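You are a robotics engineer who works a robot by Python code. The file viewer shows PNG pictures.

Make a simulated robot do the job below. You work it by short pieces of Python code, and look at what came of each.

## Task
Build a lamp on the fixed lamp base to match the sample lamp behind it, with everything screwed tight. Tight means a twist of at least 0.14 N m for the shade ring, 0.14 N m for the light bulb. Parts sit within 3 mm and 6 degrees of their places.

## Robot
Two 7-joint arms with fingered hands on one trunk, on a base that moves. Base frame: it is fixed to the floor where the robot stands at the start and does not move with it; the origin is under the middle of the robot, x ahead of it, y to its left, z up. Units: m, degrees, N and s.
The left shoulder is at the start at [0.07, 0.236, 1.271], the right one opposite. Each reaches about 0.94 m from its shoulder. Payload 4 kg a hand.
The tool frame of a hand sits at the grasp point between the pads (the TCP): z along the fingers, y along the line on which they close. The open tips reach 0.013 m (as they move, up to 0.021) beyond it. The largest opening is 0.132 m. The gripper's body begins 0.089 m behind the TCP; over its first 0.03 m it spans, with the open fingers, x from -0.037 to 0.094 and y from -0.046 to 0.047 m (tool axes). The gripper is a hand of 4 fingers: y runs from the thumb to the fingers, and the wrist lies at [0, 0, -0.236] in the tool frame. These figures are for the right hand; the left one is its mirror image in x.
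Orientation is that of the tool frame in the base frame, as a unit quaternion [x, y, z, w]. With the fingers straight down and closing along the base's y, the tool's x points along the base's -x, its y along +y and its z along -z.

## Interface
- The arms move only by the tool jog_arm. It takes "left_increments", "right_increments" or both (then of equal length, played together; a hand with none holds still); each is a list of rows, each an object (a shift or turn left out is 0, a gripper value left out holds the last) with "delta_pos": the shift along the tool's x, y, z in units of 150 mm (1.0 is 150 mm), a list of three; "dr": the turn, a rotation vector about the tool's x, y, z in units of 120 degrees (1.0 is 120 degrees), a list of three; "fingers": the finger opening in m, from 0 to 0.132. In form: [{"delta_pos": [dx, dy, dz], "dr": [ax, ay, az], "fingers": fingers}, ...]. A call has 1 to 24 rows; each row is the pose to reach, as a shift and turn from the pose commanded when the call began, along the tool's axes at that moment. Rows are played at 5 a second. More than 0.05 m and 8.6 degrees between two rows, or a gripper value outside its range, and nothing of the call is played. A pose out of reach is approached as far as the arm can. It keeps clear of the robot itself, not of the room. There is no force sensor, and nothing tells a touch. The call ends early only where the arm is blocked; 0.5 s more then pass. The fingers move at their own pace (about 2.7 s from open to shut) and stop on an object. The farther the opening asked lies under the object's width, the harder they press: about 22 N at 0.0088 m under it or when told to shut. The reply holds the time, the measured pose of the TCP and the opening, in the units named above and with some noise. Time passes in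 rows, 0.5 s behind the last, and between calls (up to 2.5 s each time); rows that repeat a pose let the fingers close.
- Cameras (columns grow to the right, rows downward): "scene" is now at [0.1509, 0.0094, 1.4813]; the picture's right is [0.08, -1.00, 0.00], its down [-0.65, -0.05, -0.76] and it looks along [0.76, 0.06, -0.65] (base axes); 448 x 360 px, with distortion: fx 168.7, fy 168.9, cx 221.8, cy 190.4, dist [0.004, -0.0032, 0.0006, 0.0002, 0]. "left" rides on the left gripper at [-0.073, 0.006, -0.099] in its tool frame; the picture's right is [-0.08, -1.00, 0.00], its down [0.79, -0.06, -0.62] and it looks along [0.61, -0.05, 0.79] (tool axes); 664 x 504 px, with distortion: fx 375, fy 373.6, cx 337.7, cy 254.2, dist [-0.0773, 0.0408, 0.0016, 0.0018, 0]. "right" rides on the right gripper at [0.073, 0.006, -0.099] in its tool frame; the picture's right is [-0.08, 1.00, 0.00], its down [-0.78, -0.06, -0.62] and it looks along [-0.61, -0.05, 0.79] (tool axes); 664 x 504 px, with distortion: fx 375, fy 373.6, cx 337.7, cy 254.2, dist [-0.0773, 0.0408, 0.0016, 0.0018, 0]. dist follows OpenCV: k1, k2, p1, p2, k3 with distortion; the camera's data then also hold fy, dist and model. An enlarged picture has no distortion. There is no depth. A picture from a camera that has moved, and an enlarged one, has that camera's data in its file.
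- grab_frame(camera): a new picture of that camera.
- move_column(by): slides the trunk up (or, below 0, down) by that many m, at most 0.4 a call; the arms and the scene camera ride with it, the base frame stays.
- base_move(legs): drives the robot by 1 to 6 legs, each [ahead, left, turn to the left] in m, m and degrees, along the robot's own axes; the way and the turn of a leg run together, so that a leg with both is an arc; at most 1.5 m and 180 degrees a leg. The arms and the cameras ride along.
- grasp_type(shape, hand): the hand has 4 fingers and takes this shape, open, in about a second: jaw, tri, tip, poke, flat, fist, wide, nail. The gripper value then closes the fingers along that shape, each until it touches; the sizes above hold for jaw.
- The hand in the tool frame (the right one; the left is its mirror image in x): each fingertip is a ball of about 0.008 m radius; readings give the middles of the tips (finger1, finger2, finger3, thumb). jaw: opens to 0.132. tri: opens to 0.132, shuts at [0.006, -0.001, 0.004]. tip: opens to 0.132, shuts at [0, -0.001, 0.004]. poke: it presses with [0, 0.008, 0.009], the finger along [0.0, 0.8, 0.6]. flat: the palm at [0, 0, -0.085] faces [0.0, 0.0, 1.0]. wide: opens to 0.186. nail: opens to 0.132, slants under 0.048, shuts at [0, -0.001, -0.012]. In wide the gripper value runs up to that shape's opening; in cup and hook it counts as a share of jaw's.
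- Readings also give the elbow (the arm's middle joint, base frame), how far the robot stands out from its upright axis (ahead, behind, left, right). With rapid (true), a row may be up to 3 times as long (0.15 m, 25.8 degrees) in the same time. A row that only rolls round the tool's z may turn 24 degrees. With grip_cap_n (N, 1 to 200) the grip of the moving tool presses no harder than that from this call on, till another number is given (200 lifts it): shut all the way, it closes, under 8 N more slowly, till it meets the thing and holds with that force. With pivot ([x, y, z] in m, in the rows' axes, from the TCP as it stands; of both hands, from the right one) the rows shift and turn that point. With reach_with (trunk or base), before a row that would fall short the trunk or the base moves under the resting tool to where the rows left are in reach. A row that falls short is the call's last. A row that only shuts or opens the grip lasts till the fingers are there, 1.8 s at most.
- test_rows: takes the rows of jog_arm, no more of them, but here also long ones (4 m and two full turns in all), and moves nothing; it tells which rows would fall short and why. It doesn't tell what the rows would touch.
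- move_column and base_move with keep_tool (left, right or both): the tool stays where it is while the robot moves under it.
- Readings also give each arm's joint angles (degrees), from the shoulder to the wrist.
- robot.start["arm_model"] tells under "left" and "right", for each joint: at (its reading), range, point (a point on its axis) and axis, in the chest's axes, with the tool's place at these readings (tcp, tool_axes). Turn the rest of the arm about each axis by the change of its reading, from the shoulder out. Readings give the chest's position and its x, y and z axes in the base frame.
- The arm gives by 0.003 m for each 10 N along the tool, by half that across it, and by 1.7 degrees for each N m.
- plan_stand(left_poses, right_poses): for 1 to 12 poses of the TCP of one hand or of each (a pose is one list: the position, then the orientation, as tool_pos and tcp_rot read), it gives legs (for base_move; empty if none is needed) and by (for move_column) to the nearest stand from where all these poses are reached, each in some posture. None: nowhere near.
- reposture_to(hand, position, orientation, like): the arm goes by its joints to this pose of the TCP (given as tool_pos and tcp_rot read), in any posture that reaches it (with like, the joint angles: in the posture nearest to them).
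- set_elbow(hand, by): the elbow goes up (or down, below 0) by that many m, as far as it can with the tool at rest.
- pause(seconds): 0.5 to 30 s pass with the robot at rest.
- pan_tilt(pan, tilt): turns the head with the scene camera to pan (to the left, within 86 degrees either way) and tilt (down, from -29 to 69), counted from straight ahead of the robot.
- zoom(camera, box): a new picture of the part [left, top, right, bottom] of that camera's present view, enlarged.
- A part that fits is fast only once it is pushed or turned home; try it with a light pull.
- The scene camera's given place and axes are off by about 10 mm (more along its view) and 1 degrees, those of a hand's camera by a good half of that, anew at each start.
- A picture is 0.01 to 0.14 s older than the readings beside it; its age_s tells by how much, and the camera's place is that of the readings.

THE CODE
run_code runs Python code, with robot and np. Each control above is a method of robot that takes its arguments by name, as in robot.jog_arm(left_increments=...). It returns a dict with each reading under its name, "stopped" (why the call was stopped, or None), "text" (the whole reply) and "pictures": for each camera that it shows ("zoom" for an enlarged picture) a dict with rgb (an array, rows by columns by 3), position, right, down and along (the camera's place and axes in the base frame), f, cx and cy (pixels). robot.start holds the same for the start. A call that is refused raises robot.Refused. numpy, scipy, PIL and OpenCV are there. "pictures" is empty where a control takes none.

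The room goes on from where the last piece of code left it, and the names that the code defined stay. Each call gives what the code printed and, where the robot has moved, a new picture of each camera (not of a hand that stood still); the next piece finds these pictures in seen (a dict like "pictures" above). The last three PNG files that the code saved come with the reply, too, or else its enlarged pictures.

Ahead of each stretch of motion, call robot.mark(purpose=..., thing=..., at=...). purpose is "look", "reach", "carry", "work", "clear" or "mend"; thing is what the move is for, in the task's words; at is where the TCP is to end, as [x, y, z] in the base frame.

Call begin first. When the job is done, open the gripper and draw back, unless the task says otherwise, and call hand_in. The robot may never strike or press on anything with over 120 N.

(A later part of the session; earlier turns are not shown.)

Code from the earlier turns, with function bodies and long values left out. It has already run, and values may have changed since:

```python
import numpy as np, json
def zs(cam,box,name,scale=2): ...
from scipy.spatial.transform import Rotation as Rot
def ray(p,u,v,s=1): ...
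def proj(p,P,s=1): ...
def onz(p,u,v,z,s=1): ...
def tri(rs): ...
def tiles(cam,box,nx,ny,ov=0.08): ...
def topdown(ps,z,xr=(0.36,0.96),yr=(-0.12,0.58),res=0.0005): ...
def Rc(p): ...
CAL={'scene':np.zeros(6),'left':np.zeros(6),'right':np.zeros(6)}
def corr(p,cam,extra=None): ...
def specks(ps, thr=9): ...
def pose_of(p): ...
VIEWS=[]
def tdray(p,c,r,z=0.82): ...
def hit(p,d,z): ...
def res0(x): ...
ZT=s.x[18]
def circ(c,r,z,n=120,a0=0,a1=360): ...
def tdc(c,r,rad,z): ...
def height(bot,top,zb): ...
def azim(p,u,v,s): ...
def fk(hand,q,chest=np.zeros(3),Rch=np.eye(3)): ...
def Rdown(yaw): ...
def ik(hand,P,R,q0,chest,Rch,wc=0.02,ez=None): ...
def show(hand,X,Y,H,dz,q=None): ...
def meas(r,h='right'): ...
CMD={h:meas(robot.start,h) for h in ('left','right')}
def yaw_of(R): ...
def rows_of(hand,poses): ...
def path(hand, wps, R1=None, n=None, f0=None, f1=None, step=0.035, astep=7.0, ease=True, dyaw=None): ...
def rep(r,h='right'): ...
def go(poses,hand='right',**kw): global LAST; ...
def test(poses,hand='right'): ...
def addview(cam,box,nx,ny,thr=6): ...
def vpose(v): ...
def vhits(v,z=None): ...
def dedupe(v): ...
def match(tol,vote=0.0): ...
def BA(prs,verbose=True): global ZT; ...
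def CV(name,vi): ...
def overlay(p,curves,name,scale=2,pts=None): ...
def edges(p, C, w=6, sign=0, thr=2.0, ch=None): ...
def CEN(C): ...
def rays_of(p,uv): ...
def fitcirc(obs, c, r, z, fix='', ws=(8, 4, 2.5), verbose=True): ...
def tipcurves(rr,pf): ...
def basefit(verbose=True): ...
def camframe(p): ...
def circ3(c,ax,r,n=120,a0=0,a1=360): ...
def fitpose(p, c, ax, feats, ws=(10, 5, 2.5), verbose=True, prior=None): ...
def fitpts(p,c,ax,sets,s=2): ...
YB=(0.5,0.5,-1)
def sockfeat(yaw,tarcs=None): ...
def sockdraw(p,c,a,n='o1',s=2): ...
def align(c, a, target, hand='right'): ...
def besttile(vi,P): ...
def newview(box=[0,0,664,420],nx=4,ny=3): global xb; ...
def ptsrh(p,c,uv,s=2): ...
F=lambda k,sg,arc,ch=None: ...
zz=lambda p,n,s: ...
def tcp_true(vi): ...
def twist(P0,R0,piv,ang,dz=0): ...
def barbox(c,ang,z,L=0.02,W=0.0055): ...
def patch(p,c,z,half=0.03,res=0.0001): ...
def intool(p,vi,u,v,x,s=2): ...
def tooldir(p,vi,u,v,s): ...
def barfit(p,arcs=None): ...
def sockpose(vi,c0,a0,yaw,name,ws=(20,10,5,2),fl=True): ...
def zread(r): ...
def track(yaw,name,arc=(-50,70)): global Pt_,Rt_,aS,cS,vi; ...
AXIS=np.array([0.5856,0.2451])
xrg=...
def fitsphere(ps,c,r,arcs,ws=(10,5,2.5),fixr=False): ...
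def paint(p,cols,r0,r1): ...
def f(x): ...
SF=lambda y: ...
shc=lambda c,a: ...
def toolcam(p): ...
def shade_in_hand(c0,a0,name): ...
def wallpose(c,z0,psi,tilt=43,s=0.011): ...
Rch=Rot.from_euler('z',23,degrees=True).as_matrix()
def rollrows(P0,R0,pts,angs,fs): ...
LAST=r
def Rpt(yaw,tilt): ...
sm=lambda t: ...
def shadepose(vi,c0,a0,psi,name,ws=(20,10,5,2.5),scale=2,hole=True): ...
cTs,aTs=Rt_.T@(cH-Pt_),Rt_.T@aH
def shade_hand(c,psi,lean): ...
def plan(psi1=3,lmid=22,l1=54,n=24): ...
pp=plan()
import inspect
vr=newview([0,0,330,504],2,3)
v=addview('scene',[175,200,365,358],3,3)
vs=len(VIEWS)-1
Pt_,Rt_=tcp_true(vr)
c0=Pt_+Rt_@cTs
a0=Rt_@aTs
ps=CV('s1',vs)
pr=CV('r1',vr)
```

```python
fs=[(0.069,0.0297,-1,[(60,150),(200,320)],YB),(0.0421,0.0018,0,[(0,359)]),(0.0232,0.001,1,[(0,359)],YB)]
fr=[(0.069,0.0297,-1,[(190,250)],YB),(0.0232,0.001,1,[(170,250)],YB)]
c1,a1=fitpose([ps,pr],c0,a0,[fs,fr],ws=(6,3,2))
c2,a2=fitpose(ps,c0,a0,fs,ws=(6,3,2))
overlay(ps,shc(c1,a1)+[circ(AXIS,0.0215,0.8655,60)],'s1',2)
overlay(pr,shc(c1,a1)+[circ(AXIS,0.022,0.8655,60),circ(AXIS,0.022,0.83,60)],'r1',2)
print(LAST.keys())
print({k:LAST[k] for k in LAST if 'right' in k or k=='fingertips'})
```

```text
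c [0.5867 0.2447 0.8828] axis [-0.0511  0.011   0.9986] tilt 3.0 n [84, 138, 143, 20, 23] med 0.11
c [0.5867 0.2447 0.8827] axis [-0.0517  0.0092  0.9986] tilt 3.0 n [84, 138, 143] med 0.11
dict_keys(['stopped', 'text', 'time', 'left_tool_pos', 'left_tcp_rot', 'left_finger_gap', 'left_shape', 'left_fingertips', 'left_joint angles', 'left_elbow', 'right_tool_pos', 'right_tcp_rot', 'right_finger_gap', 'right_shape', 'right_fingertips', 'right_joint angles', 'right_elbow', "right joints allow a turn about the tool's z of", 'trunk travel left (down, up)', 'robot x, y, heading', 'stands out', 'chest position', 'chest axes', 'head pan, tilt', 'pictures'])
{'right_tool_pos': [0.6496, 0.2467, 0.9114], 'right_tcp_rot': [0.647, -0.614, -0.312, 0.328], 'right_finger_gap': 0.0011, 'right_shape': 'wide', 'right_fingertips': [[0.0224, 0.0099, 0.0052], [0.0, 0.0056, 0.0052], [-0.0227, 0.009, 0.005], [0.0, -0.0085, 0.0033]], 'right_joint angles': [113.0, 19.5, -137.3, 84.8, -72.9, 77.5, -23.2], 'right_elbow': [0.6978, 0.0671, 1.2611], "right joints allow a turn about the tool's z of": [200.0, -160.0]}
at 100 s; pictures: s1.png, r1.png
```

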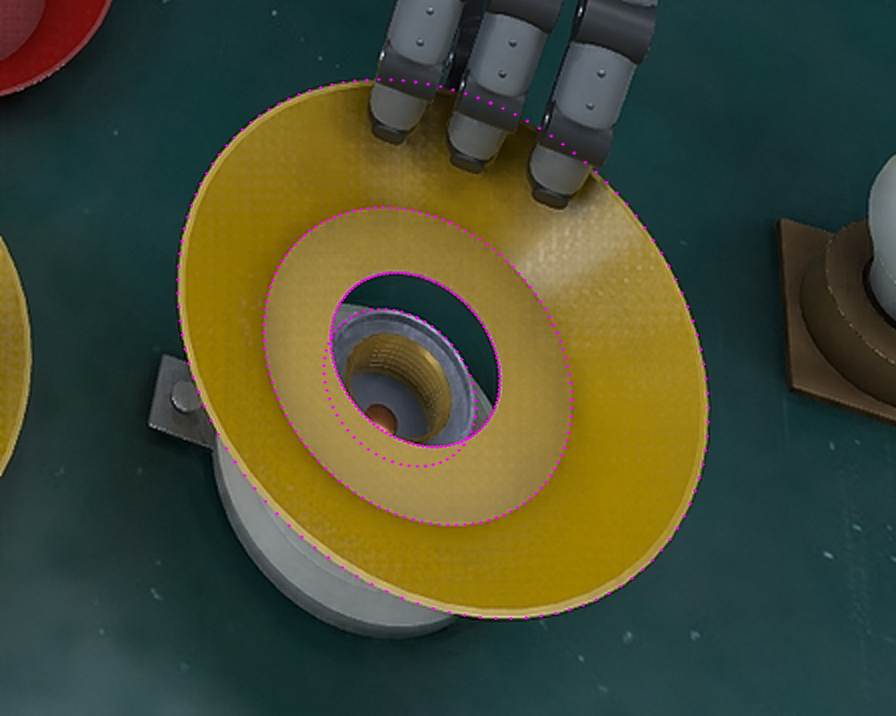

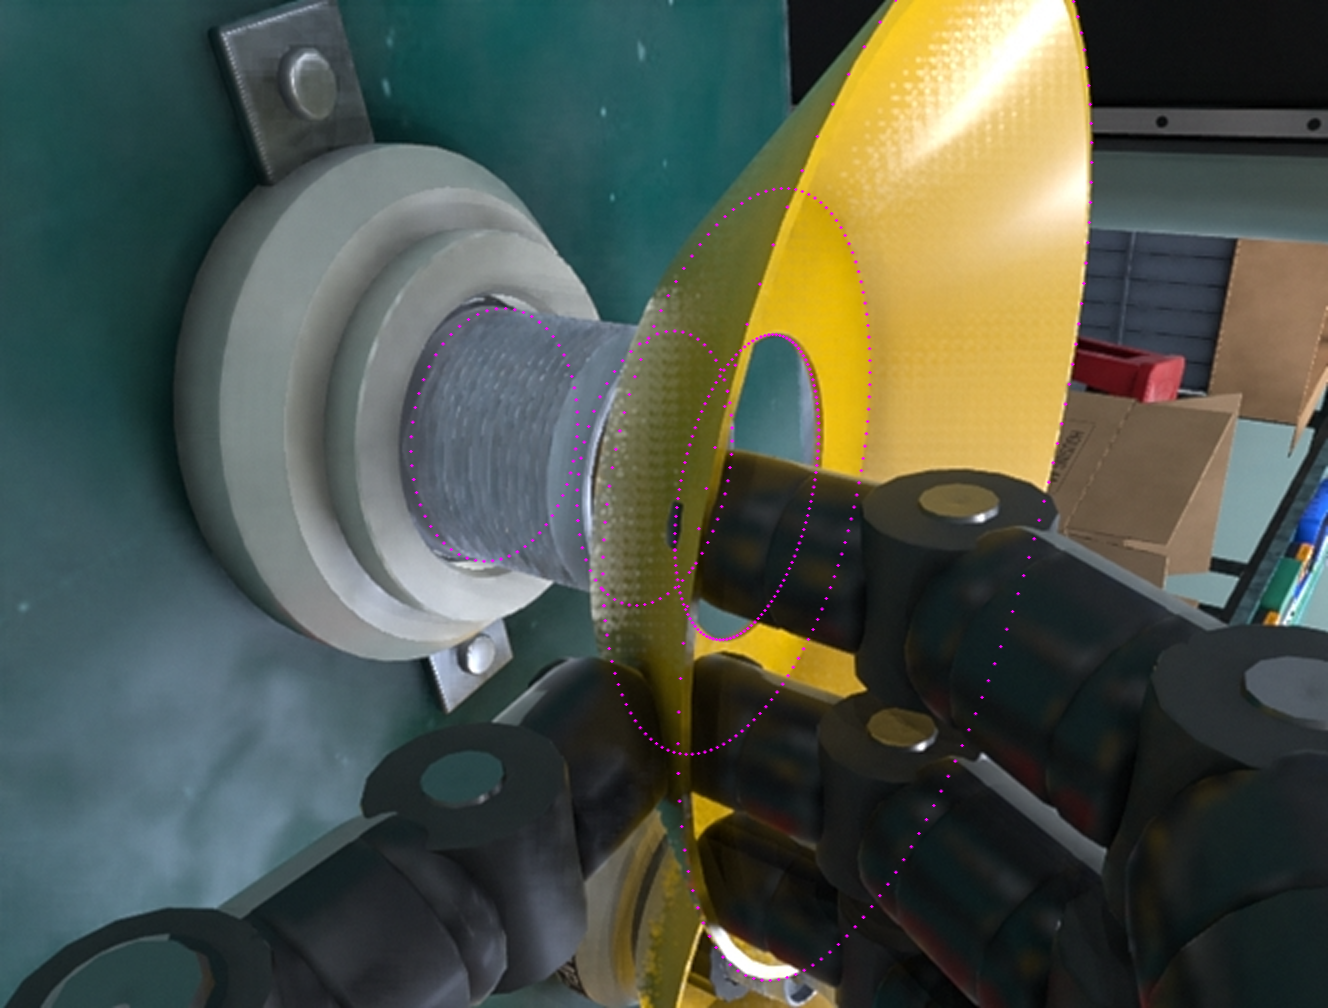

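```python
P1,R1=align(c1,a1,[AXIS[0],AXIS[1],0.8720])
P0,R0=CMD['right']
pp=path('right',[P1],R1=R1,n=4)
for z in [0.0025,0.005,0.0075,0.010,0.0125]:
    pp.append((P1-[0,0,z],R1,None))
print(P1,P0); print(test(pp))
robot.mark(purpose='carry',thing='yellow shade',at=[float(x) for x in pp[-1][0]])
r=go(pp)
v=addview('scene',[175,200,365,358],3,3);dedupe(v);BA(match(0.002,0.008),False);BA(match(0.0012),False);vs=len(VIEWS)-1
zs('scene',[245,248,322,325],'s1',2);ps=CV('s1',vs)
c0=np.array([AXIS[0],AXIS[1],0.8595]);a0=np.array([0,0,1.])
fs=[(0.069,0.0297,-1,[(60,150),(200,320)],YB),(0.0421,0.0018,0,[(0,359)])]
c1,a1=fitpose(ps,c0,a0,fs,ws=(10,6,3,2))
overlay(ps,shc(c1,a1)+[circ(AXIS,0.0215,0.8655,60)],'s1',2)
zs('right',[170,0,520,330],'r1',2)
```

```text
[0.6505 0.2458 0.8955] [0.6503 0.2456 0.9096]
every row is in reach
right fingertips at the last pose, as now bent (base frame): [[0.641, 0.225, 0.89], [0.642, 0.248, 0.887], [0.639, 0.271, 0.89], [0.651, 0.248, 0.876]]
t 102.4 stopped None P [0.6487 0.2466 0.8839] err [-1.8393  0.8207  0.9015] yaw -87.1 z [-0.8376 -0.0342 -0.5453] gap 0.0011 q [109.2, 17.4, -140.3, 81.3, -70.6, 80.2, -25.8] elbow [0.7021, 0.0814, 1.2394]
scene 324 specks; view 42
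s1 788.1 -63.5 -268.1 (358, 448, 3)
c [0.5846 0.2446 0.8595] axis [ 0.0027 -0.0019  1.    ] tilt 0.2 n [84, 139] med 0.00
r1 551.3 321.9 390.6 (504, 664, 3)
at 102 s; pictures: scene, right, s1.png, r1.png
```

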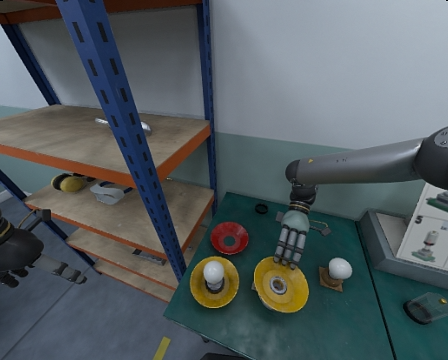

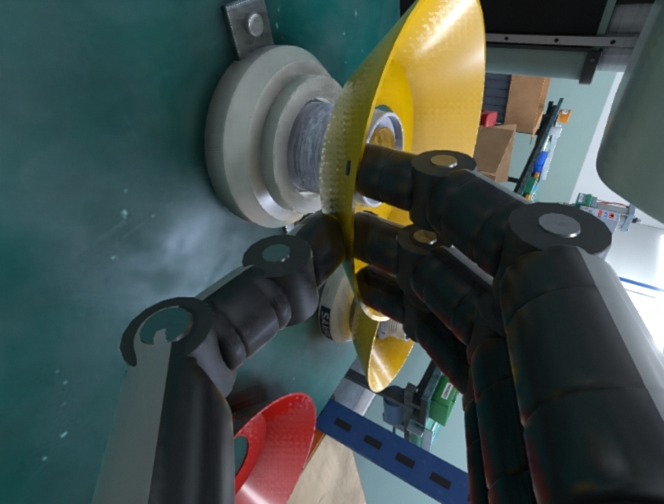

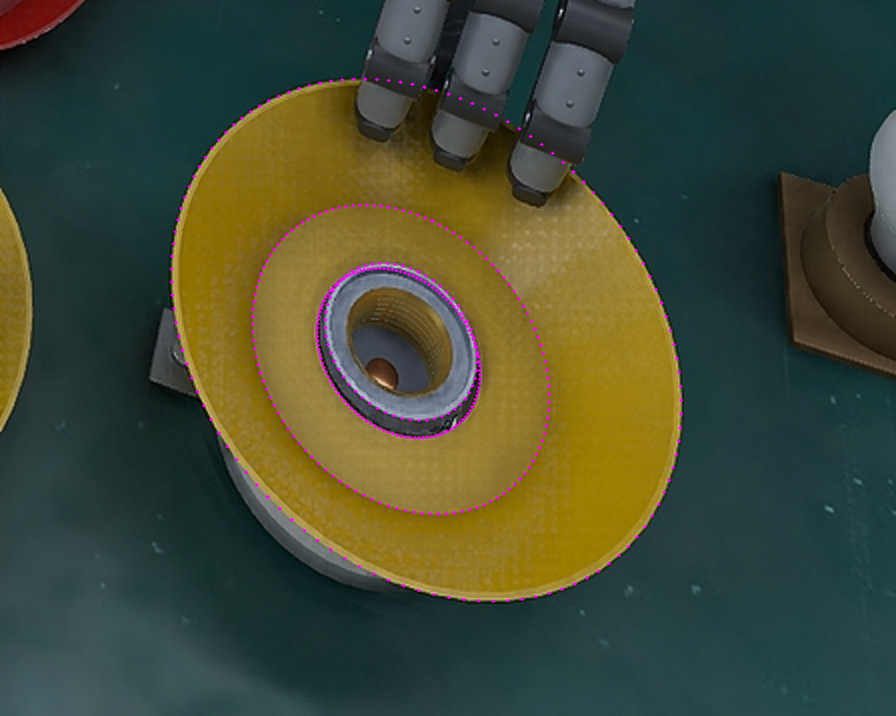

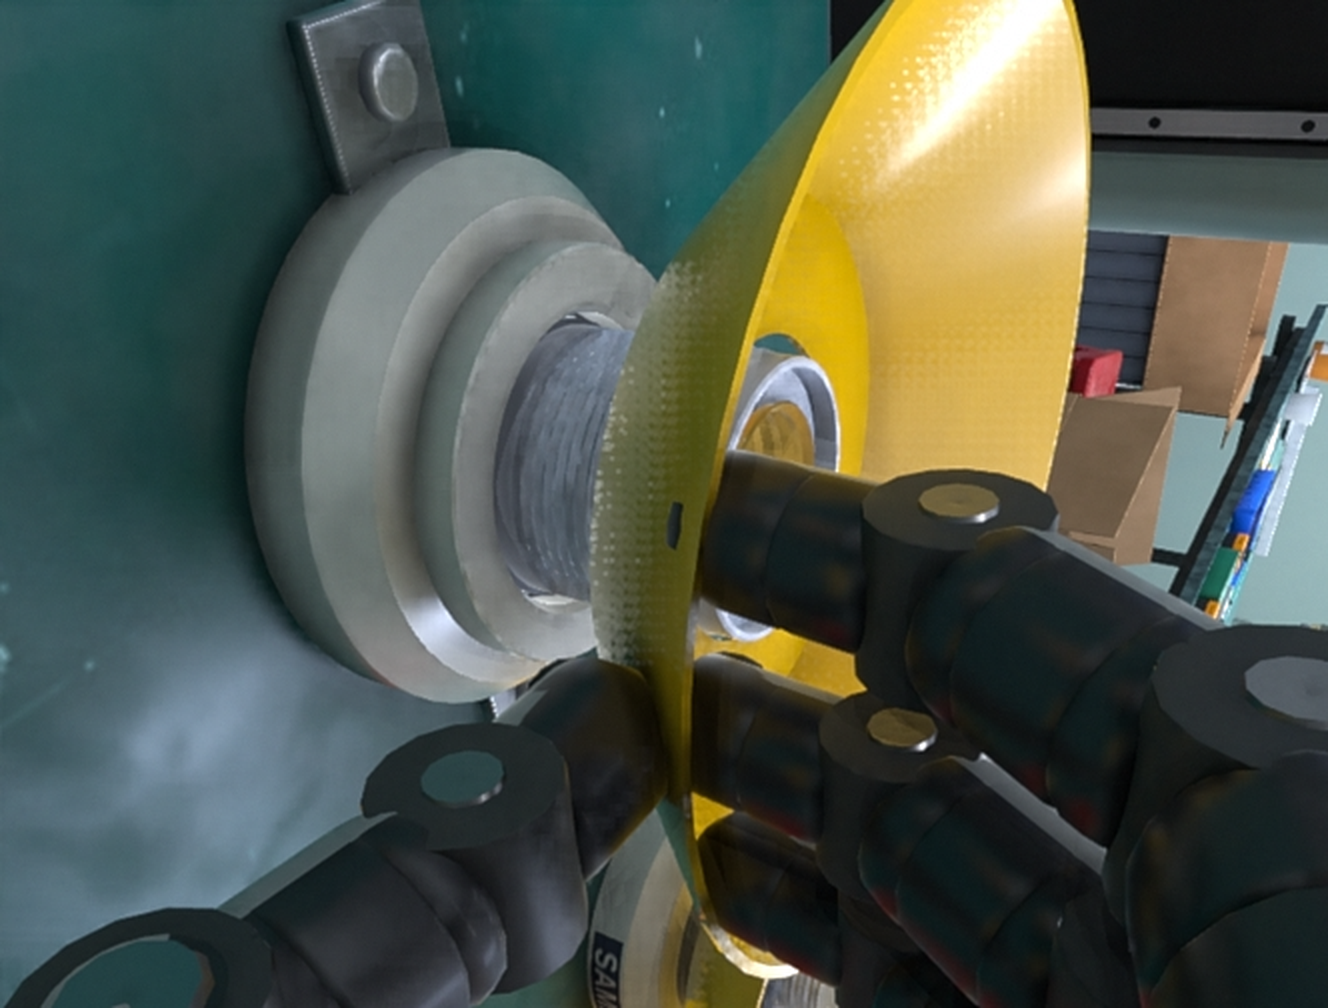

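```python
P0,R0=CMD['right']
P1=P0+[0.0011,0.0004,-0.0292]
pp=path('right',[P0+[0.0009,0.0004,-0.008],P1],n=6)
print(test(pp))
robot.mark(purpose='carry',thing='yellow shade',at=[float(x) for x in pp[-1][0]])
r=go(pp)
v=addview('scene',[175,200,365,358],3,3);dedupe(v);BA(match(0.002,0.008),False);BA(match(0.0012),False);vs=len(VIEWS)-1
zs('scene',[242,252,319,329],'s1',2);ps=CV('s1',vs)
c0=np.array([AXIS[0],AXIS[1],0.8303]);a0=np.array([0,0,1.])
fs=[(0.069,0.0297,-1,[(60,150),(200,320)],YB),(0.0421,0.0018,0,[(70,330)])]
c1,a1=fitpose(ps,c0,a0,fs,ws=(10,6,3,2))
overlay(ps,shc(c1,a1)+[circ(AXIS,0.0215,0.8655,60)],'s1',2)
zs('right',[170,0,520,330],'r1',2)
```

```text
every row is in reach
right fingertips at the last pose, as now bent (base frame): [[0.642, 0.225, 0.861], [0.643, 0.248, 0.858], [0.64, 0.271, 0.86], [0.652, 0.249, 0.847]]
t 104.0 stopped None P [0.6508 0.2485 0.8545] err [-0.8393  2.3207  0.7015] yaw -87.1 z [-0.8355 -0.0341 -0.5485] gap 0.0016 q [105.5, 16.6, -140.7, 78.6, -68.8, 78.6, -25.7] elbow [0.7039, 0.0855, 1.2157]
scene 334 specks; view 43
s1 788.1 -49.8 -286.7 (358, 448, 3)
c [0.5868 0.2453 0.8299] axis [0.0083 0.0013 1.    ] tilt 0.5 n [84, 92] med 0.01
r1 551.3 321.9 390.6 (504, 664, 3)
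at 104 s; pictures: scene, right, s1.png, r1.png
```

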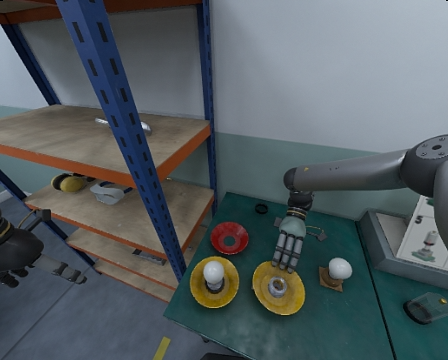

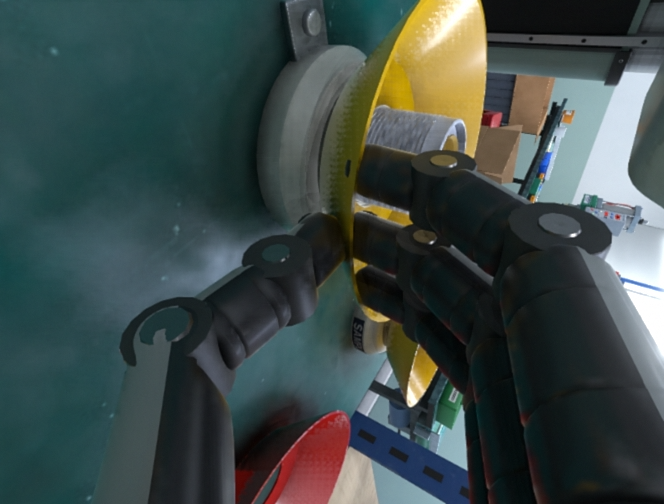

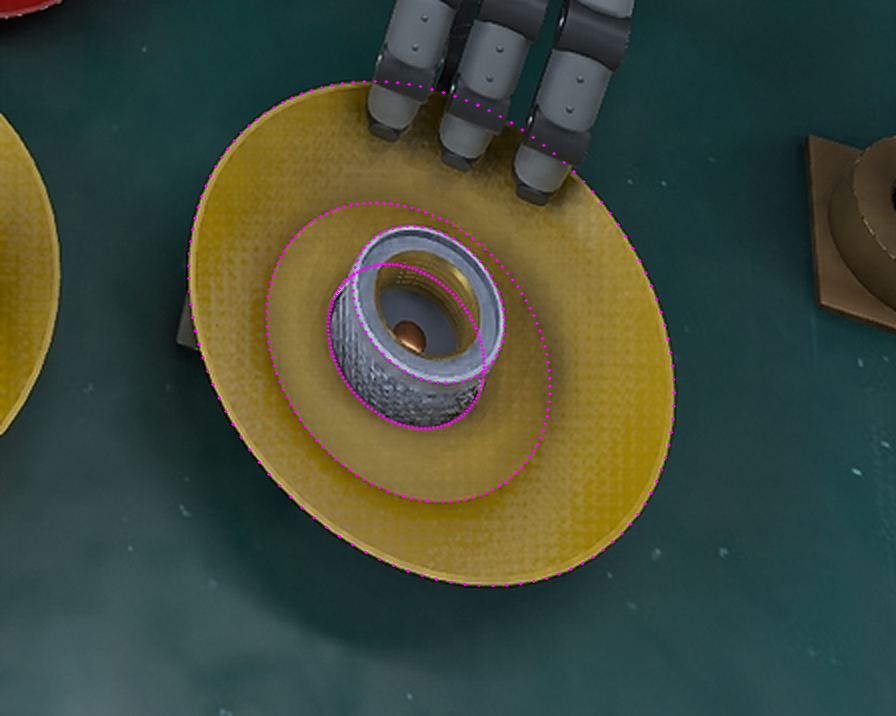

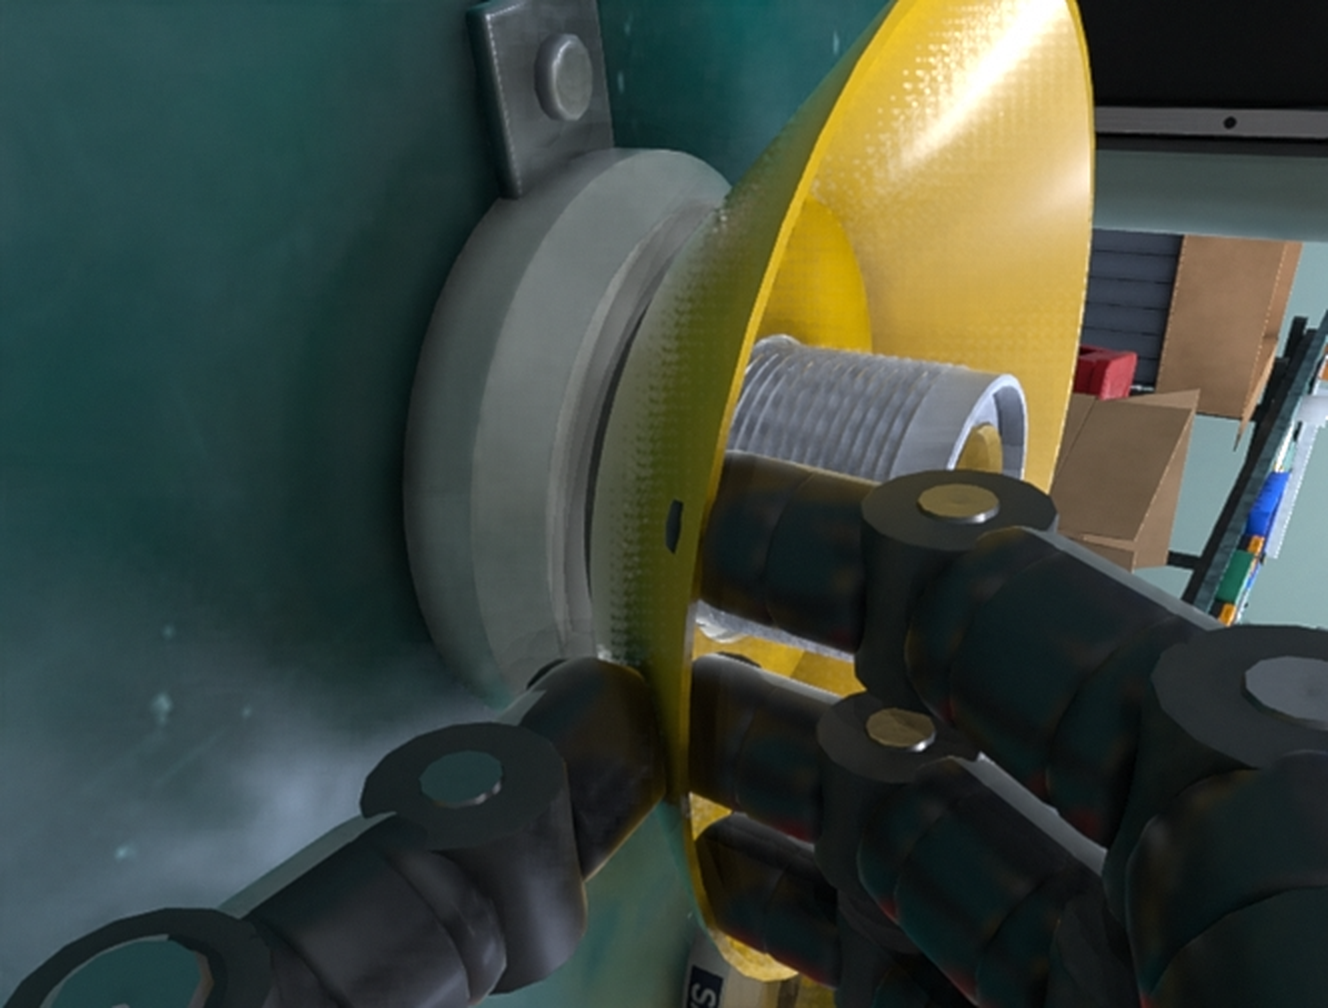

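```python
zs('scene',[245,195,281,224],'s2',2);p=CV('s2',vs)
print(xrg)
RING=np.array([0.8958,0.3864])
overlay(p,[circ(RING,0.0284,ZT+0.014,60),circ(RING,0.0284,ZT,60),circ(RING,0.0222,ZT+0.014,60)],'s2',2)
zs('scene',[215,160,375,288],'s3',2);p3=CV('s3',vs)
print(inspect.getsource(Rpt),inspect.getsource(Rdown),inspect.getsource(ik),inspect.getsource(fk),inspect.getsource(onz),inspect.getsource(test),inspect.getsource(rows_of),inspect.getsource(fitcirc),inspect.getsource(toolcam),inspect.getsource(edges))
```

```text
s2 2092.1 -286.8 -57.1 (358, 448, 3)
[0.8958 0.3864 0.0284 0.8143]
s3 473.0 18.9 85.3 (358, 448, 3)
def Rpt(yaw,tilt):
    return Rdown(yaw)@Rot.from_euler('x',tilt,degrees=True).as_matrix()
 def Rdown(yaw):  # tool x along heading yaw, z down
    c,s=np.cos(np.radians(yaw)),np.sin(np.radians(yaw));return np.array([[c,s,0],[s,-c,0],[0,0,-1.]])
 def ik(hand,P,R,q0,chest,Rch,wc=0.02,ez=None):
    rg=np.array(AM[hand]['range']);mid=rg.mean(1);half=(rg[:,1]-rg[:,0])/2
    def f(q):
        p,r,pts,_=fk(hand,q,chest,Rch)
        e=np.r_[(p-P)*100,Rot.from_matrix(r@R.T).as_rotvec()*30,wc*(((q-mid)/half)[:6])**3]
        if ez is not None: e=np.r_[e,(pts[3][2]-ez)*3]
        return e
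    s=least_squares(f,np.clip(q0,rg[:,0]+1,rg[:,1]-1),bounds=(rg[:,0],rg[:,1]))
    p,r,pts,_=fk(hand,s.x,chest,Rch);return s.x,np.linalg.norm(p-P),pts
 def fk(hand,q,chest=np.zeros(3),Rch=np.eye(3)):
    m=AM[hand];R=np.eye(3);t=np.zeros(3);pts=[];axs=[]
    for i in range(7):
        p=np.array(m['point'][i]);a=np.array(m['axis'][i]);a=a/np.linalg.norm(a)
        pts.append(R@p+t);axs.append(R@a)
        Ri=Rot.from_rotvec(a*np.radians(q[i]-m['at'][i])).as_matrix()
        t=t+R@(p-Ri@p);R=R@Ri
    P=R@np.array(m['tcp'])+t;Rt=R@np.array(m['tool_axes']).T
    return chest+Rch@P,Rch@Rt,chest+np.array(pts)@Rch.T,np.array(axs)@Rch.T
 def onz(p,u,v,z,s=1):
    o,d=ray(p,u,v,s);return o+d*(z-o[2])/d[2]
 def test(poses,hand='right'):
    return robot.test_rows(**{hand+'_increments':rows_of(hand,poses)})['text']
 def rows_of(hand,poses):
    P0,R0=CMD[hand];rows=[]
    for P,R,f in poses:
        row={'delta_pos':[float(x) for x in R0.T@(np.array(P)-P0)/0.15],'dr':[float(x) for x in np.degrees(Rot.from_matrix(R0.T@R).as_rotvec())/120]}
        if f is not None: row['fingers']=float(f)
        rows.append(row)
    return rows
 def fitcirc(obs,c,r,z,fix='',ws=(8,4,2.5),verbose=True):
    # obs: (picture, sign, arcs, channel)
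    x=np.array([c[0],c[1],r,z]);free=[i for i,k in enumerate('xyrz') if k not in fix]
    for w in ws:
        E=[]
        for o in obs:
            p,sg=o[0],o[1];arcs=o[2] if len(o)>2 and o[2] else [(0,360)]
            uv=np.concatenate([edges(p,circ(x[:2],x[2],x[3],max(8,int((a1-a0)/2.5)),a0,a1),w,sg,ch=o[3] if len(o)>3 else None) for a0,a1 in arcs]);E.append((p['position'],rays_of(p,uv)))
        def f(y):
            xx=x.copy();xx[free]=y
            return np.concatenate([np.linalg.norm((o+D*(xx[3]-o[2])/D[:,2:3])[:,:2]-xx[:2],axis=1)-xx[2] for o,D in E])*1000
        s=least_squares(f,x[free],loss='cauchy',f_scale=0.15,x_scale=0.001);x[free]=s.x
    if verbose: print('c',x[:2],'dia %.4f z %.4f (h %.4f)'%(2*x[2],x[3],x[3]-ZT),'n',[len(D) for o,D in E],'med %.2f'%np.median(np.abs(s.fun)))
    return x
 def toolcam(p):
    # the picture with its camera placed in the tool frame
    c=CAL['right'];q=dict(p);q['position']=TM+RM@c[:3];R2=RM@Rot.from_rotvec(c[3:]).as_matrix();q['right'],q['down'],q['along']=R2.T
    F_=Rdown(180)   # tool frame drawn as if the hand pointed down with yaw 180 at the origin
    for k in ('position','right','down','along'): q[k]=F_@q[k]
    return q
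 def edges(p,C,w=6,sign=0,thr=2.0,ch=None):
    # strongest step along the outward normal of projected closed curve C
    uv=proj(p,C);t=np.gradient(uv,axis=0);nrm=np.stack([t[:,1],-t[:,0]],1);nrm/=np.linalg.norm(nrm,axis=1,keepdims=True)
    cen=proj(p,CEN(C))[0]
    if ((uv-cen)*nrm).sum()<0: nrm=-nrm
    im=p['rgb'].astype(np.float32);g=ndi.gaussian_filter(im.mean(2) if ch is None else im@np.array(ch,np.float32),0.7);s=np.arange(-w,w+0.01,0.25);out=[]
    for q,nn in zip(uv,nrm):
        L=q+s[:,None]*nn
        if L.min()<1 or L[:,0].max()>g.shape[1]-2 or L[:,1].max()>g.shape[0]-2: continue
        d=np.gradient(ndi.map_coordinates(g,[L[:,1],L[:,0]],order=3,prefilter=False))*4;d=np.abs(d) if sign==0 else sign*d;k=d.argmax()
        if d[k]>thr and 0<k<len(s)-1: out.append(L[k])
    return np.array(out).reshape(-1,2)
at 104 s; pictures: s2.png, s3.png
```

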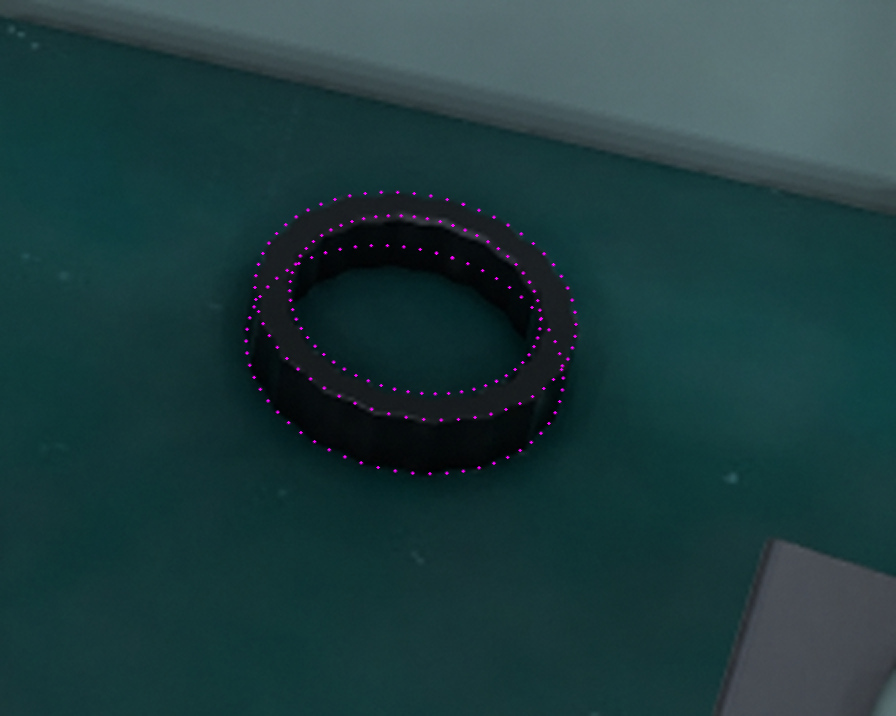

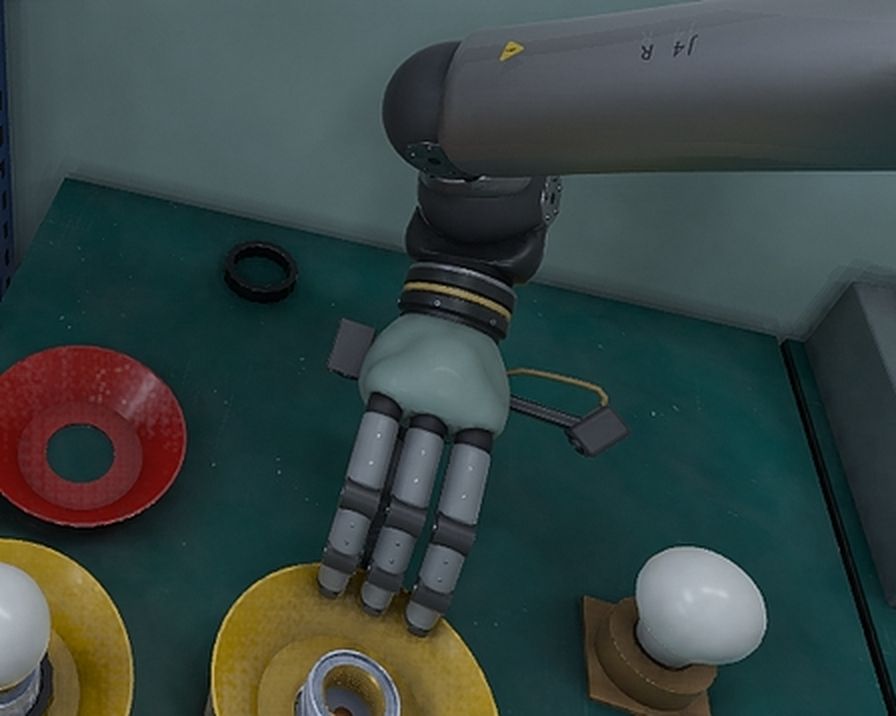

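```python
e1=onz(p3,70,180,ZT,2);e2=onz(p3,775,337,ZT,2);print(e1,e2)
t=(e2-e1)[:2];t/=np.linalg.norm(t);nW=np.array([-t[1],t[0]]);nW*=np.sign(nW[0]);print('normal',np.degrees(np.arctan2(nW[1],nW[0])),'edge dist from ring',(e1[:2]-RING)@nW)
P0,R0=CMD['right']
def ontool(p,u,v,y=0,s=2):
    o,d=ray(p,u,v,s);o=R0.T@(o-P0);d=R0.T@d;return o+d*(y-o[1])/d[1]
for uv in [(327,368),(342,319),(375,327),(362,370),(400,300),(515,320),(407,245),(547,265),(560,195),(417,180),(383,105),(628,430)]:
    print(uv,ontool(p3,*uv,0).round(3),ontool(p3,*uv,0.02).round(3))
q=np.array(LAST['right_joint angles']);ch=np.array(LAST['chest position']);print(ch,Rch,LAST['chest axes'])
Pq,Rq,pts,axs=fk('right',q,ch,Rch);print(Pq,P0);print(((pts-Pq)@Rq).round(3));print((axs@Rq).round(2))
for i in range(7): print(i,proj(p3,pts[i:i+1])*2)
```

```text
[0.9325 0.5759 0.8003] [1.0156 0.0255 0.8003]
normal 8.586194455300648 edge dist from ring 0.06460814032366057
(327, 368) [-0.058  0.    -0.105] [-0.059  0.02  -0.102]
(342, 319) [-0.058  0.    -0.135] [-0.059  0.02  -0.131]
(375, 327) [-0.04   0.    -0.137] [-0.04   0.02  -0.133]
(362, 370) [-0.04  0.   -0.11] [-0.04   0.02  -0.107]
(400, 300) [-0.031  0.    -0.157] [-0.032  0.02  -0.152]
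(515, 320) [ 0.031  0.    -0.166] [ 0.028  0.02  -0.161]
(407, 245) [-0.035  0.    -0.19 ] [-0.036  0.02  -0.185]
(547, 265) [ 0.04   0.    -0.202] [ 0.036  0.02  -0.196]
(560, 195) [ 0.037  0.    -0.246] [ 0.034  0.02  -0.238]
(417, 180) [-0.04   0.    -0.231] [-0.041  0.02  -0.225]
(383, 105) [-0.072  0.    -0.274] [-0.072  0.02  -0.265]
(628, 430) [ 0.097  0.    -0.126] [ 0.092  0.02  -0.123]
[0.2159 0.2228 1.1498] [[ 0.9205 -0.3907  0.    ]
 [ 0.3907  0.9205  0.    ]
 [ 0.      0.      1.    ]] [[0.9207, 0.3904, -0.0029], [-0.3904, 0.9207, -0.001], [0.0023, 0.0021, 1.0]]
[0.6505 0.2464 0.8562] [0.6516 0.2462 0.8538]
[[ 0.127  0.422  0.101]
 [ 0.196  0.409  0.079]
 [ 0.19   0.376 -0.019]
 [ 0.156  0.278 -0.241]
 [-0.033  0.069 -0.252]
 [ 0.     0.    -0.236]
 [ 0.     0.    -0.181]]
[[ 0.94 -0.18 -0.29]
 [-0.08 -0.94  0.32]
 [-0.05 -0.32 -0.95]
 [-0.72  0.67 -0.18]
 [ 0.09 -0.18 -0.98]
 [-0.9  -0.43 -0.  ]
 [ 0.    0.    1.  ]]
0 [[2633.9364 3713.5464]]
1 [[4190.3349 4158.6567]]
2 [[2466.5656 1462.6009]]
3 [[1319.8675   41.2907]]
4 [[459.4877 107.5505]]
5 [[490.766  188.5949]]
6 [[466.4316 275.0392]]
at 104 s; pictures: none, as the robot has not moved
```

```python
Ry=lambda a: Rot.from_euler('y',a,degrees=True).as_matrix()
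RR=Rdown(188.6)@Ry(-3)
P0,R0=CMD['right']
dW=np.array([np.cos(np.radians(39))*0.999,0.035,np.sin(np.radians(39))])
pp=[(P0,R0,0.018),(P0+dW*0.006,R0,0.02),(P0+dW*0.02,R0,0.02)]
Ph=np.r_[RING-nW*0.012,0.885]
sv=CMD['right'];CMD['right']=(pp[-1][0],R0)
pp+=path('right',[P0+dW*0.05,[0.78,0.295,0.915],[0.85,0.36,0.91],Ph],R1=RR,n=17,f0=0.02,f1=0.10)
CMD['right']=sv
print(test(pp))
q=np.array(LAST['right_joint angles'])
wd=lambda X:(e1[:2]-np.array(X)[:2])@nW
for P,R,f in pp+[(np.r_[RING,0.8145],RR,None)]:
    q,e,pts=ik('right',P,R,q,ch,Rch)
    print(P.round(3),q.round(0),'wall: j5 %.3f wrist %.3f box %.3f cam %.3f'%(wd(pts[4]),wd(pts[5]),min(wd(P+R@[-0.059,y,z]) for y in(-0.015,0.02) for z in(-0.1,-0.135)),wd(P+R@[0.097,0,-0.126])),'cam-bulb %.3f'%np.linalg.norm(P+R@[0.08,0,-0.11]-[0.7077,0.1016,0.8746]))
```

```text
every row is in reach
right fingertips at the last pose, as now bent (base frame): [[0.859, 0.393, 0.881], [0.882, 0.392, 0.882], [0.905, 0.399, 0.884], [0.884, 0.378, 0.884]]
[0.652 0.246 0.854] [ 107.   16. -145.   80.  -59.   81.  -18.] wall: j5 0.157 wrist 0.130 box 0.201 cam 0.231 cam-bulb 0.088
[0.656 0.246 0.858] [ 108.   15. -146.   80.  -57.   82.  -18.] wall: j5 0.154 wrist 0.126 box 0.196 cam 0.227 cam-bulb 0.092
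[0.667 0.247 0.866] [ 106.   11. -147.   72.  -75.   86.  -36.] wall: j5 0.140 wrist 0.115 box 0.185 cam 0.216 cam-bulb 0.102
[0.675 0.247 0.873] [ 110.   15. -147.   78.  -60.   84.  -18.] wall: j5 0.143 wrist 0.112 box 0.177 cam 0.216 cam-bulb 0.108
[0.684 0.247 0.881] [ 112.   17. -146.   79.  -58.   82.  -12.] wall: j5 0.141 wrist 0.109 box 0.168 cam 0.215 cam-bulb 0.115
[0.696 0.249 0.888] [ 112.   20. -143.   79.  -60.   79.   -8.] wall: j5 0.137 wrist 0.106 box 0.157 cam 0.215 cam-bulb 0.125
[0.709 0.252 0.895] [ 113.   22. -141.   79.  -61.   76.   -3.] wall: j5 0.133 wrist 0.102 box 0.144 cam 0.214 cam-bulb 0.136
[0.725 0.259 0.901] [ 114.   23. -138.   78.  -62.   72.    3.] wall: j5 0.130 wrist 0.098 box 0.129 cam 0.213 cam-bulb 0.151
[0.741 0.269 0.908] [ 114.   24. -136.   78.  -62.   69.   10.] wall: j5 0.128 wrist 0.094 box 0.114 cam 0.211 cam-bulb 0.166
[0.759 0.28  0.912] [ 115.   25. -133.   77.  -63.   65.   16.] wall: j5 0.126 wrist 0.091 box 0.100 cam 0.209 cam-bulb 0.182
[0.775 0.292 0.915] [ 115.   24. -131.   76.  -63.   60.   23.] wall: j5 0.126 wrist 0.090 box 0.087 cam 0.208 cam-bulb 0.196
[0.791 0.304 0.915] [ 115.   24. -129.   75.  -63.   56.   30.] wall: j5 0.127 wrist 0.090 box 0.075 cam 0.207 cam-bulb 0.209
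[0.807 0.318 0.914] [ 114.   22. -127.   74.  -63.   51.   37.] wall: j5 0.128 wrist 0.090 box 0.065 cam 0.205 cam-bulb 0.224
[0.821 0.333 0.913] [ 114.   20. -127.   72.  -63.   47.   44.] wall: j5 0.130 wrist 0.091 box 0.056 cam 0.203 cam-bulb 0.240
[0.835 0.346 0.912] [ 114.   17. -126.   70.  -64.   44.   50.] wall: j5 0.132 wrist 0.091 box 0.048 cam 0.200 cam-bulb 0.256
[0.847 0.358 0.91 ] [ 114.   14. -127.   67.  -64.   41.   55.] wall: j5 0.133 wrist 0.091 box 0.042 cam 0.197 cam-bulb 0.271
[0.859 0.367 0.907] [ 113.   11. -127.   65.  -65.   39.   59.] wall: j5 0.134 wrist 0.091 box 0.036 cam 0.193 cam-bulb 0.284
[0.869 0.374 0.899] [ 112.    9. -128.   62.  -66.   37.   63.] wall: j5 0.134 wrist 0.091 box 0.031 cam 0.188 cam-bulb 0.293
[0.877 0.38  0.892] [ 110.    6. -128.   59.  -67.   35.   66.] wall: j5 0.133 wrist 0.090 box 0.027 cam 0.184 cam-bulb 0.301
[0.884 0.385 0.885] [ 109.    4. -129.   56.  -67.   34.   68.] wall: j5 0.133 wrist 0.089 box 0.023 cam 0.180 cam-bulb 0.308
[0.896 0.386 0.814] [  99.    2. -126.   47.  -67.   28.   63.] wall: j5 0.113 wrist 0.077 box 0.011 cam 0.168 cam-bulb 0.295
at 104 s; pictures: scene
```

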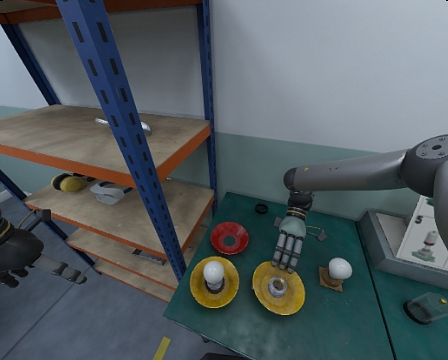

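```python
robot.mark(purpose='clear',thing='yellow shade',at=[float(x) for x in pp[3][0]])
r=go(pp[:4])
robot.mark(purpose='reach',thing='shade ring',at=[float(RING[0]),float(RING[1]),0.8145])
r=go(pp[4:])
r=robot.grasp_type(shape='tip',hand='right');LAST=r;rep(r,'right');print(r['right_fingertips'])
zs('scene',[175,150,365,330],'s0',2)
zs('right',[0,0,664,504],'r0',1)
```

```text
t 106.4 stopped None P [0.674  0.2466 0.8753] err [-0.5111 -0.4168  2.0733] yaw -89.8 z [-0.8218 -0.0094 -0.5697] gap 0.0222 q [108.5, 15.1, -144.2, 76.1, -69.6, 82.5, -26.2] elbow [0.7027, 0.0946, 1.2324]
t 110.1 stopped None P [0.8834 0.3853 0.8871] err [-0.5345  0.6916  2.1   ] yaw -171.4 z [ 0.0532  0.012  -0.9985] gap 0.0881 q [106.3, 5.9, -119.6, 53.9, -74.9, 26.6, 62.5] elbow [0.6836, 0.1559, 1.2338]
t 111.1 stopped None P [0.8818 0.3867 0.8886] err [-2.1345  2.0916  3.6   ] yaw -171.4 z [ 0.0532  0.012  -0.9985] gap 0.1314 q [106.3, 6.0, -119.5, 54.2, -74.9, 26.5, 62.6] elbow [0.6865, 0.1536, 1.2378]
[[0.0226, 0.1019, -0.0112], [0.0002, 0.0736, 0.0058], [-0.0235, 0.102, -0.0112], [-0.0005, -0.0742, 0.0029]]
s0 336.7 127.7 80.5 (358, 448, 3)
r0 361.4 339.4 255.6 (504, 664, 3)
at 111 s; pictures: scene, right, s0.png, r0.png
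```

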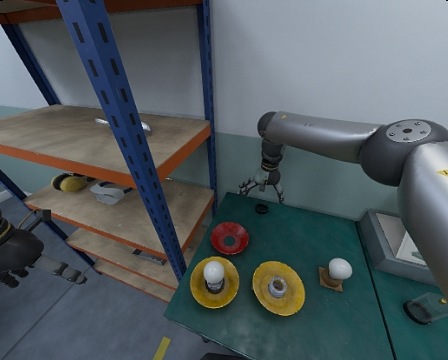

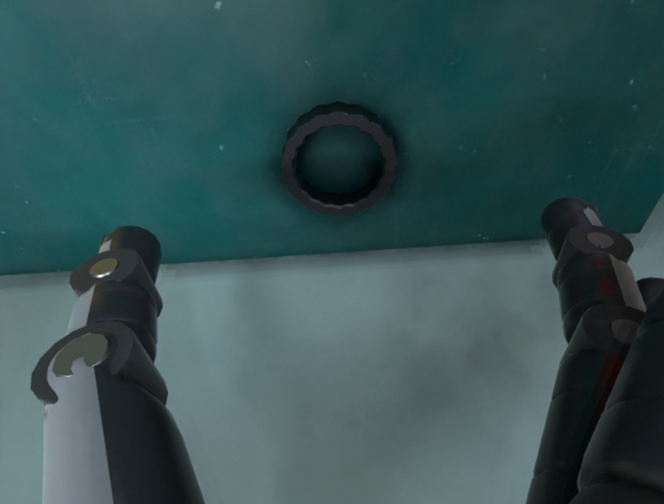

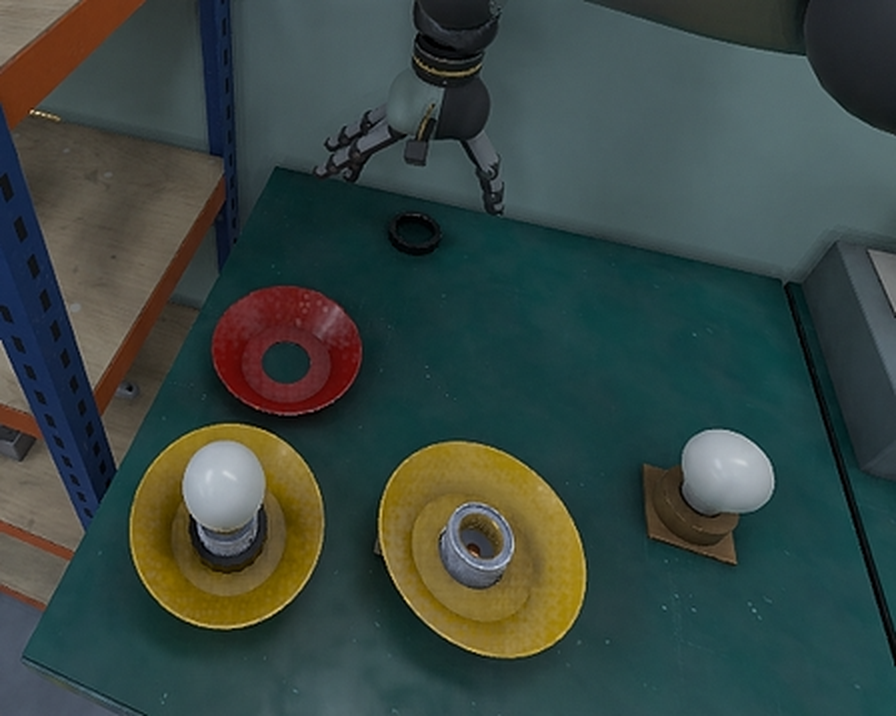

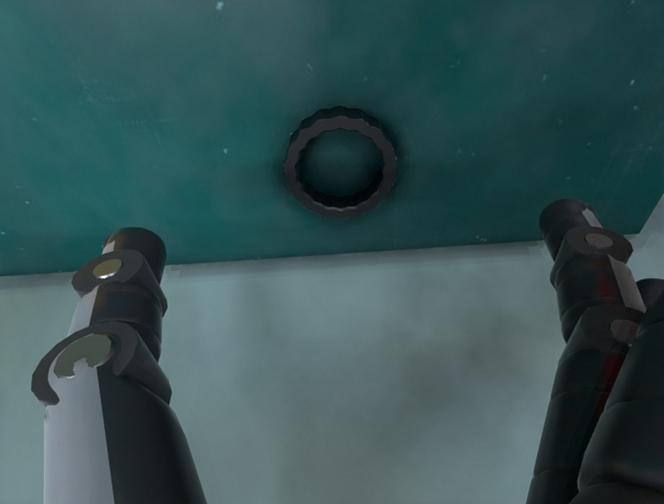

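```python
vr=newview([0,0,664,270],4,2)
Pt_,Rt_=tcp_true(vr);print(Pt_,Pt_-CMD['right'][0],np.degrees(Rot.from_matrix(Rt_@CMD['right'][1].T).as_rotvec()))
zs('right',[255,90,425,230],'r1',2);pr=CV('r1',vr)
overlay(pr,[circ(RING,0.0284,ZT+0.014,60),circ(RING,0.0284,ZT,60),circ(RING,0.0222,ZT+0.014,60)],'r1',2)
```

```text
right 98 specks; view 44
Traceback (most recent call last):
  File "code96", line 1, in <module>
    vr=newview([0,0,664,270],4,2)
  File "code35", line 8, in newview
    v=addview('right',box,nx,ny);dedupe(v);BA(match(0.002,0.008),False);BA(match(0.0012),False);xb=basefit(False)
                                 ~~~~~~^^^
  File "code20", line 8, in dedupe
    H=vhits(v);ok=(H@e1>0.465)&(H@e1<1.0)&(H@e2<0.43)&(H@e2>-0.3);v['rays']=v['rays'][ok];H=H[ok]
                   ~^~~
ValueError: matmul: Input operand 1 has a mismatch in its core dimension 0, with gufunc signature (n?,k),(k,m?)->(n?,m?) (size 3 is different from 2)
at 111 s; pictures: 699_zoom.png, 700_zoom.png, 701_zoom.png
```

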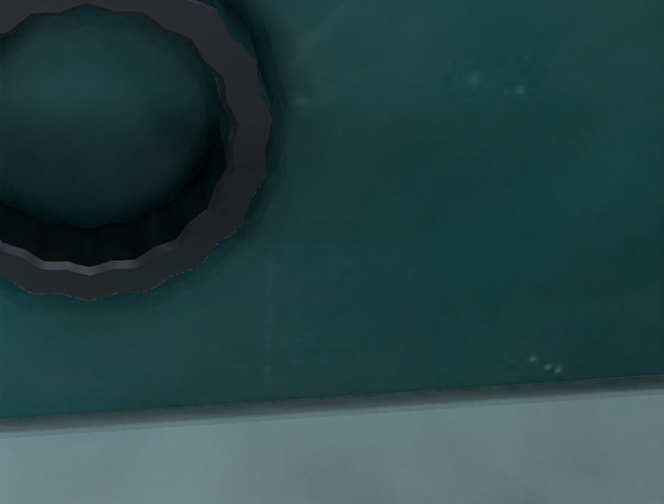

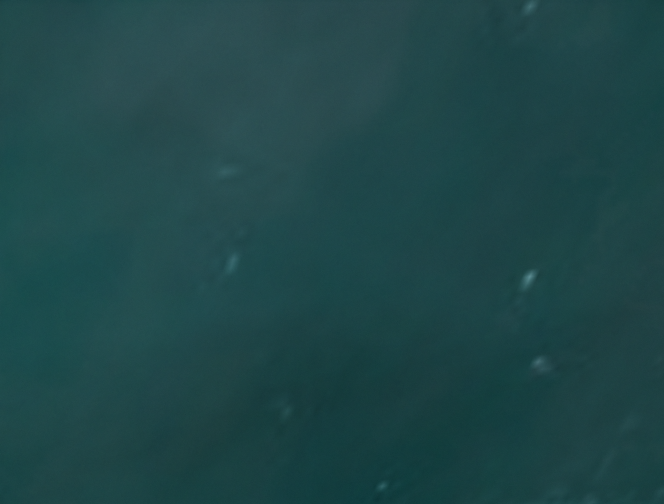

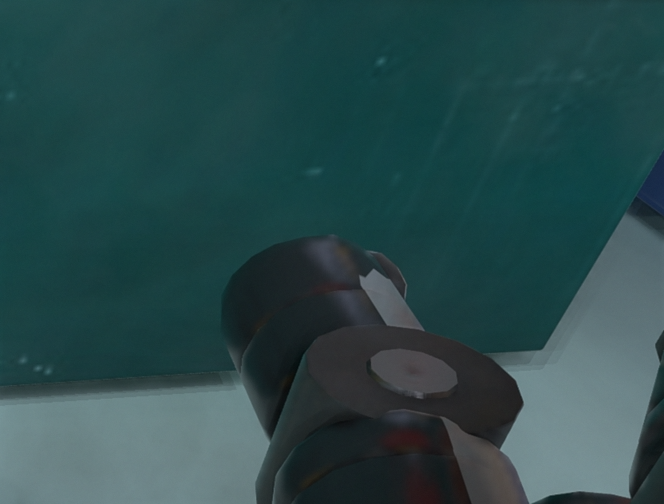

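```python
WE=e1[:2].copy();wd=lambda X:(WE-np.array(X)[:2])@nW
e1=np.array([np.cos(np.radians(8.4)),np.sin(np.radians(8.4))]);e2=np.array([-e1[1],e1[0]])
import types
used=set()
def names(co):
    s=set(co.co_names)
    for c in co.co_consts:
        if isinstance(c,types.CodeType): s|=names(c)
    return s
for k,f in list(globals().items()):
    if isinstance(f,types.FunctionType) and f.__globals__ is globals(): used|={n for n in names(f.__code__) if n in globals() and not callable(globals()[n]) and not isinstance(globals()[n],types.ModuleType)}
print(sorted(used))
v=VIEWS[-1];dedupe(v);BA(match(0.002,0.008),False);BA(match(0.0012),False);vr=len(VIEWS)-1
print(vr,(v['extra']*1000).round(2),sum(len(m[2]) for m in match(0.0012) if m[1]==vr))
Pt_,Rt_=tcp_true(vr);print(Pt_,Pt_-CMD['right'][0],np.degrees(Rot.from_matrix(Rt_@CMD['right'][1].T).as_rotvec()))
zs('right',[255,90,425,230],'r1',2);pr=CV('r1',vr)
overlay(pr,[circ(RING,0.0284,ZT+0.014,60),circ(RING,0.0284,ZT,60),circ(RING,0.0222,ZT+0.014,60)],'r1',2)
```

```text
['AM', 'AXIS', 'CAL', 'CMD', 'EXTRA', 'LAST', 'M', 'P0', 'Pt_', 'R0', 'RM', 'Rt_', 'S0', 'SM', 'TM', 'VIEWS', 'WE', 'YB', 'Z', 'ZT', 'aS', 'cH', 'cS', 'cTs', 'cs', 'e1', 'e2', 'nW', 'pS', 'qn', 'robot', 'targets', 'vi', 'x', 'xb']
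Traceback (most recent call last):
  File "code97", line 13, in <module>
    v=VIEWS[-1];dedupe(v);BA(match(0.002,0.008),False);BA(match(0.0012),False);vr=len(VIEWS)-1
                          ~~^^^^^^^^^^^^^^^^^^^^^^^^^^
  File "code20", line 49, in BA
    x0=np.concatenate([CAL[nm] for nm in names]+[[ZT]]+[v['extra'] for v in VIEWS])
                                         ^^^^^
TypeError: 'function' object is not iterable
at 111 s; pictures: none, as the robot has not moved
```

```python
names=list(CAL)
v=VIEWS[-1];BA(match(0.002,0.008),False);BA(match(0.0012),False);vr=len(VIEWS)-1
print(vr,(v['extra']*1000).round(2),sum(len(m[2]) for m in match(0.0012) if m[1]==vr),ZT,CAL['right']*1000)
Pt_,Rt_=tcp_true(vr);print(Pt_,Pt_-CMD['right'][0],np.degrees(Rot.from_matrix(Rt_@CMD['right'][1].T).as_rotvec()))
zs('right',[255,90,425,230],'r1',2);pr=CV('r1',vr)
overlay(pr,[circ(RING,0.0284,ZT+0.014,60),circ(RING,0.0284,ZT,60),circ(RING,0.0222,ZT+0.014,60)],'r1',2)
```

```text
44 [-0.24 -0.63 -1.1   1.29 -0.56  0.44] 178 0.8002428433103346 [-3.049  -0.539   2.5916 -5.3607  7.484   6.4904]
[0.883  0.3853 0.8873] [-0.0009  0.0007  0.0023] [ 0.0644 -0.1735 -0.0658]
r1 1314.7 324.6 589.4 (504, 664, 3)
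at 111 s; pictures: r1.png
```

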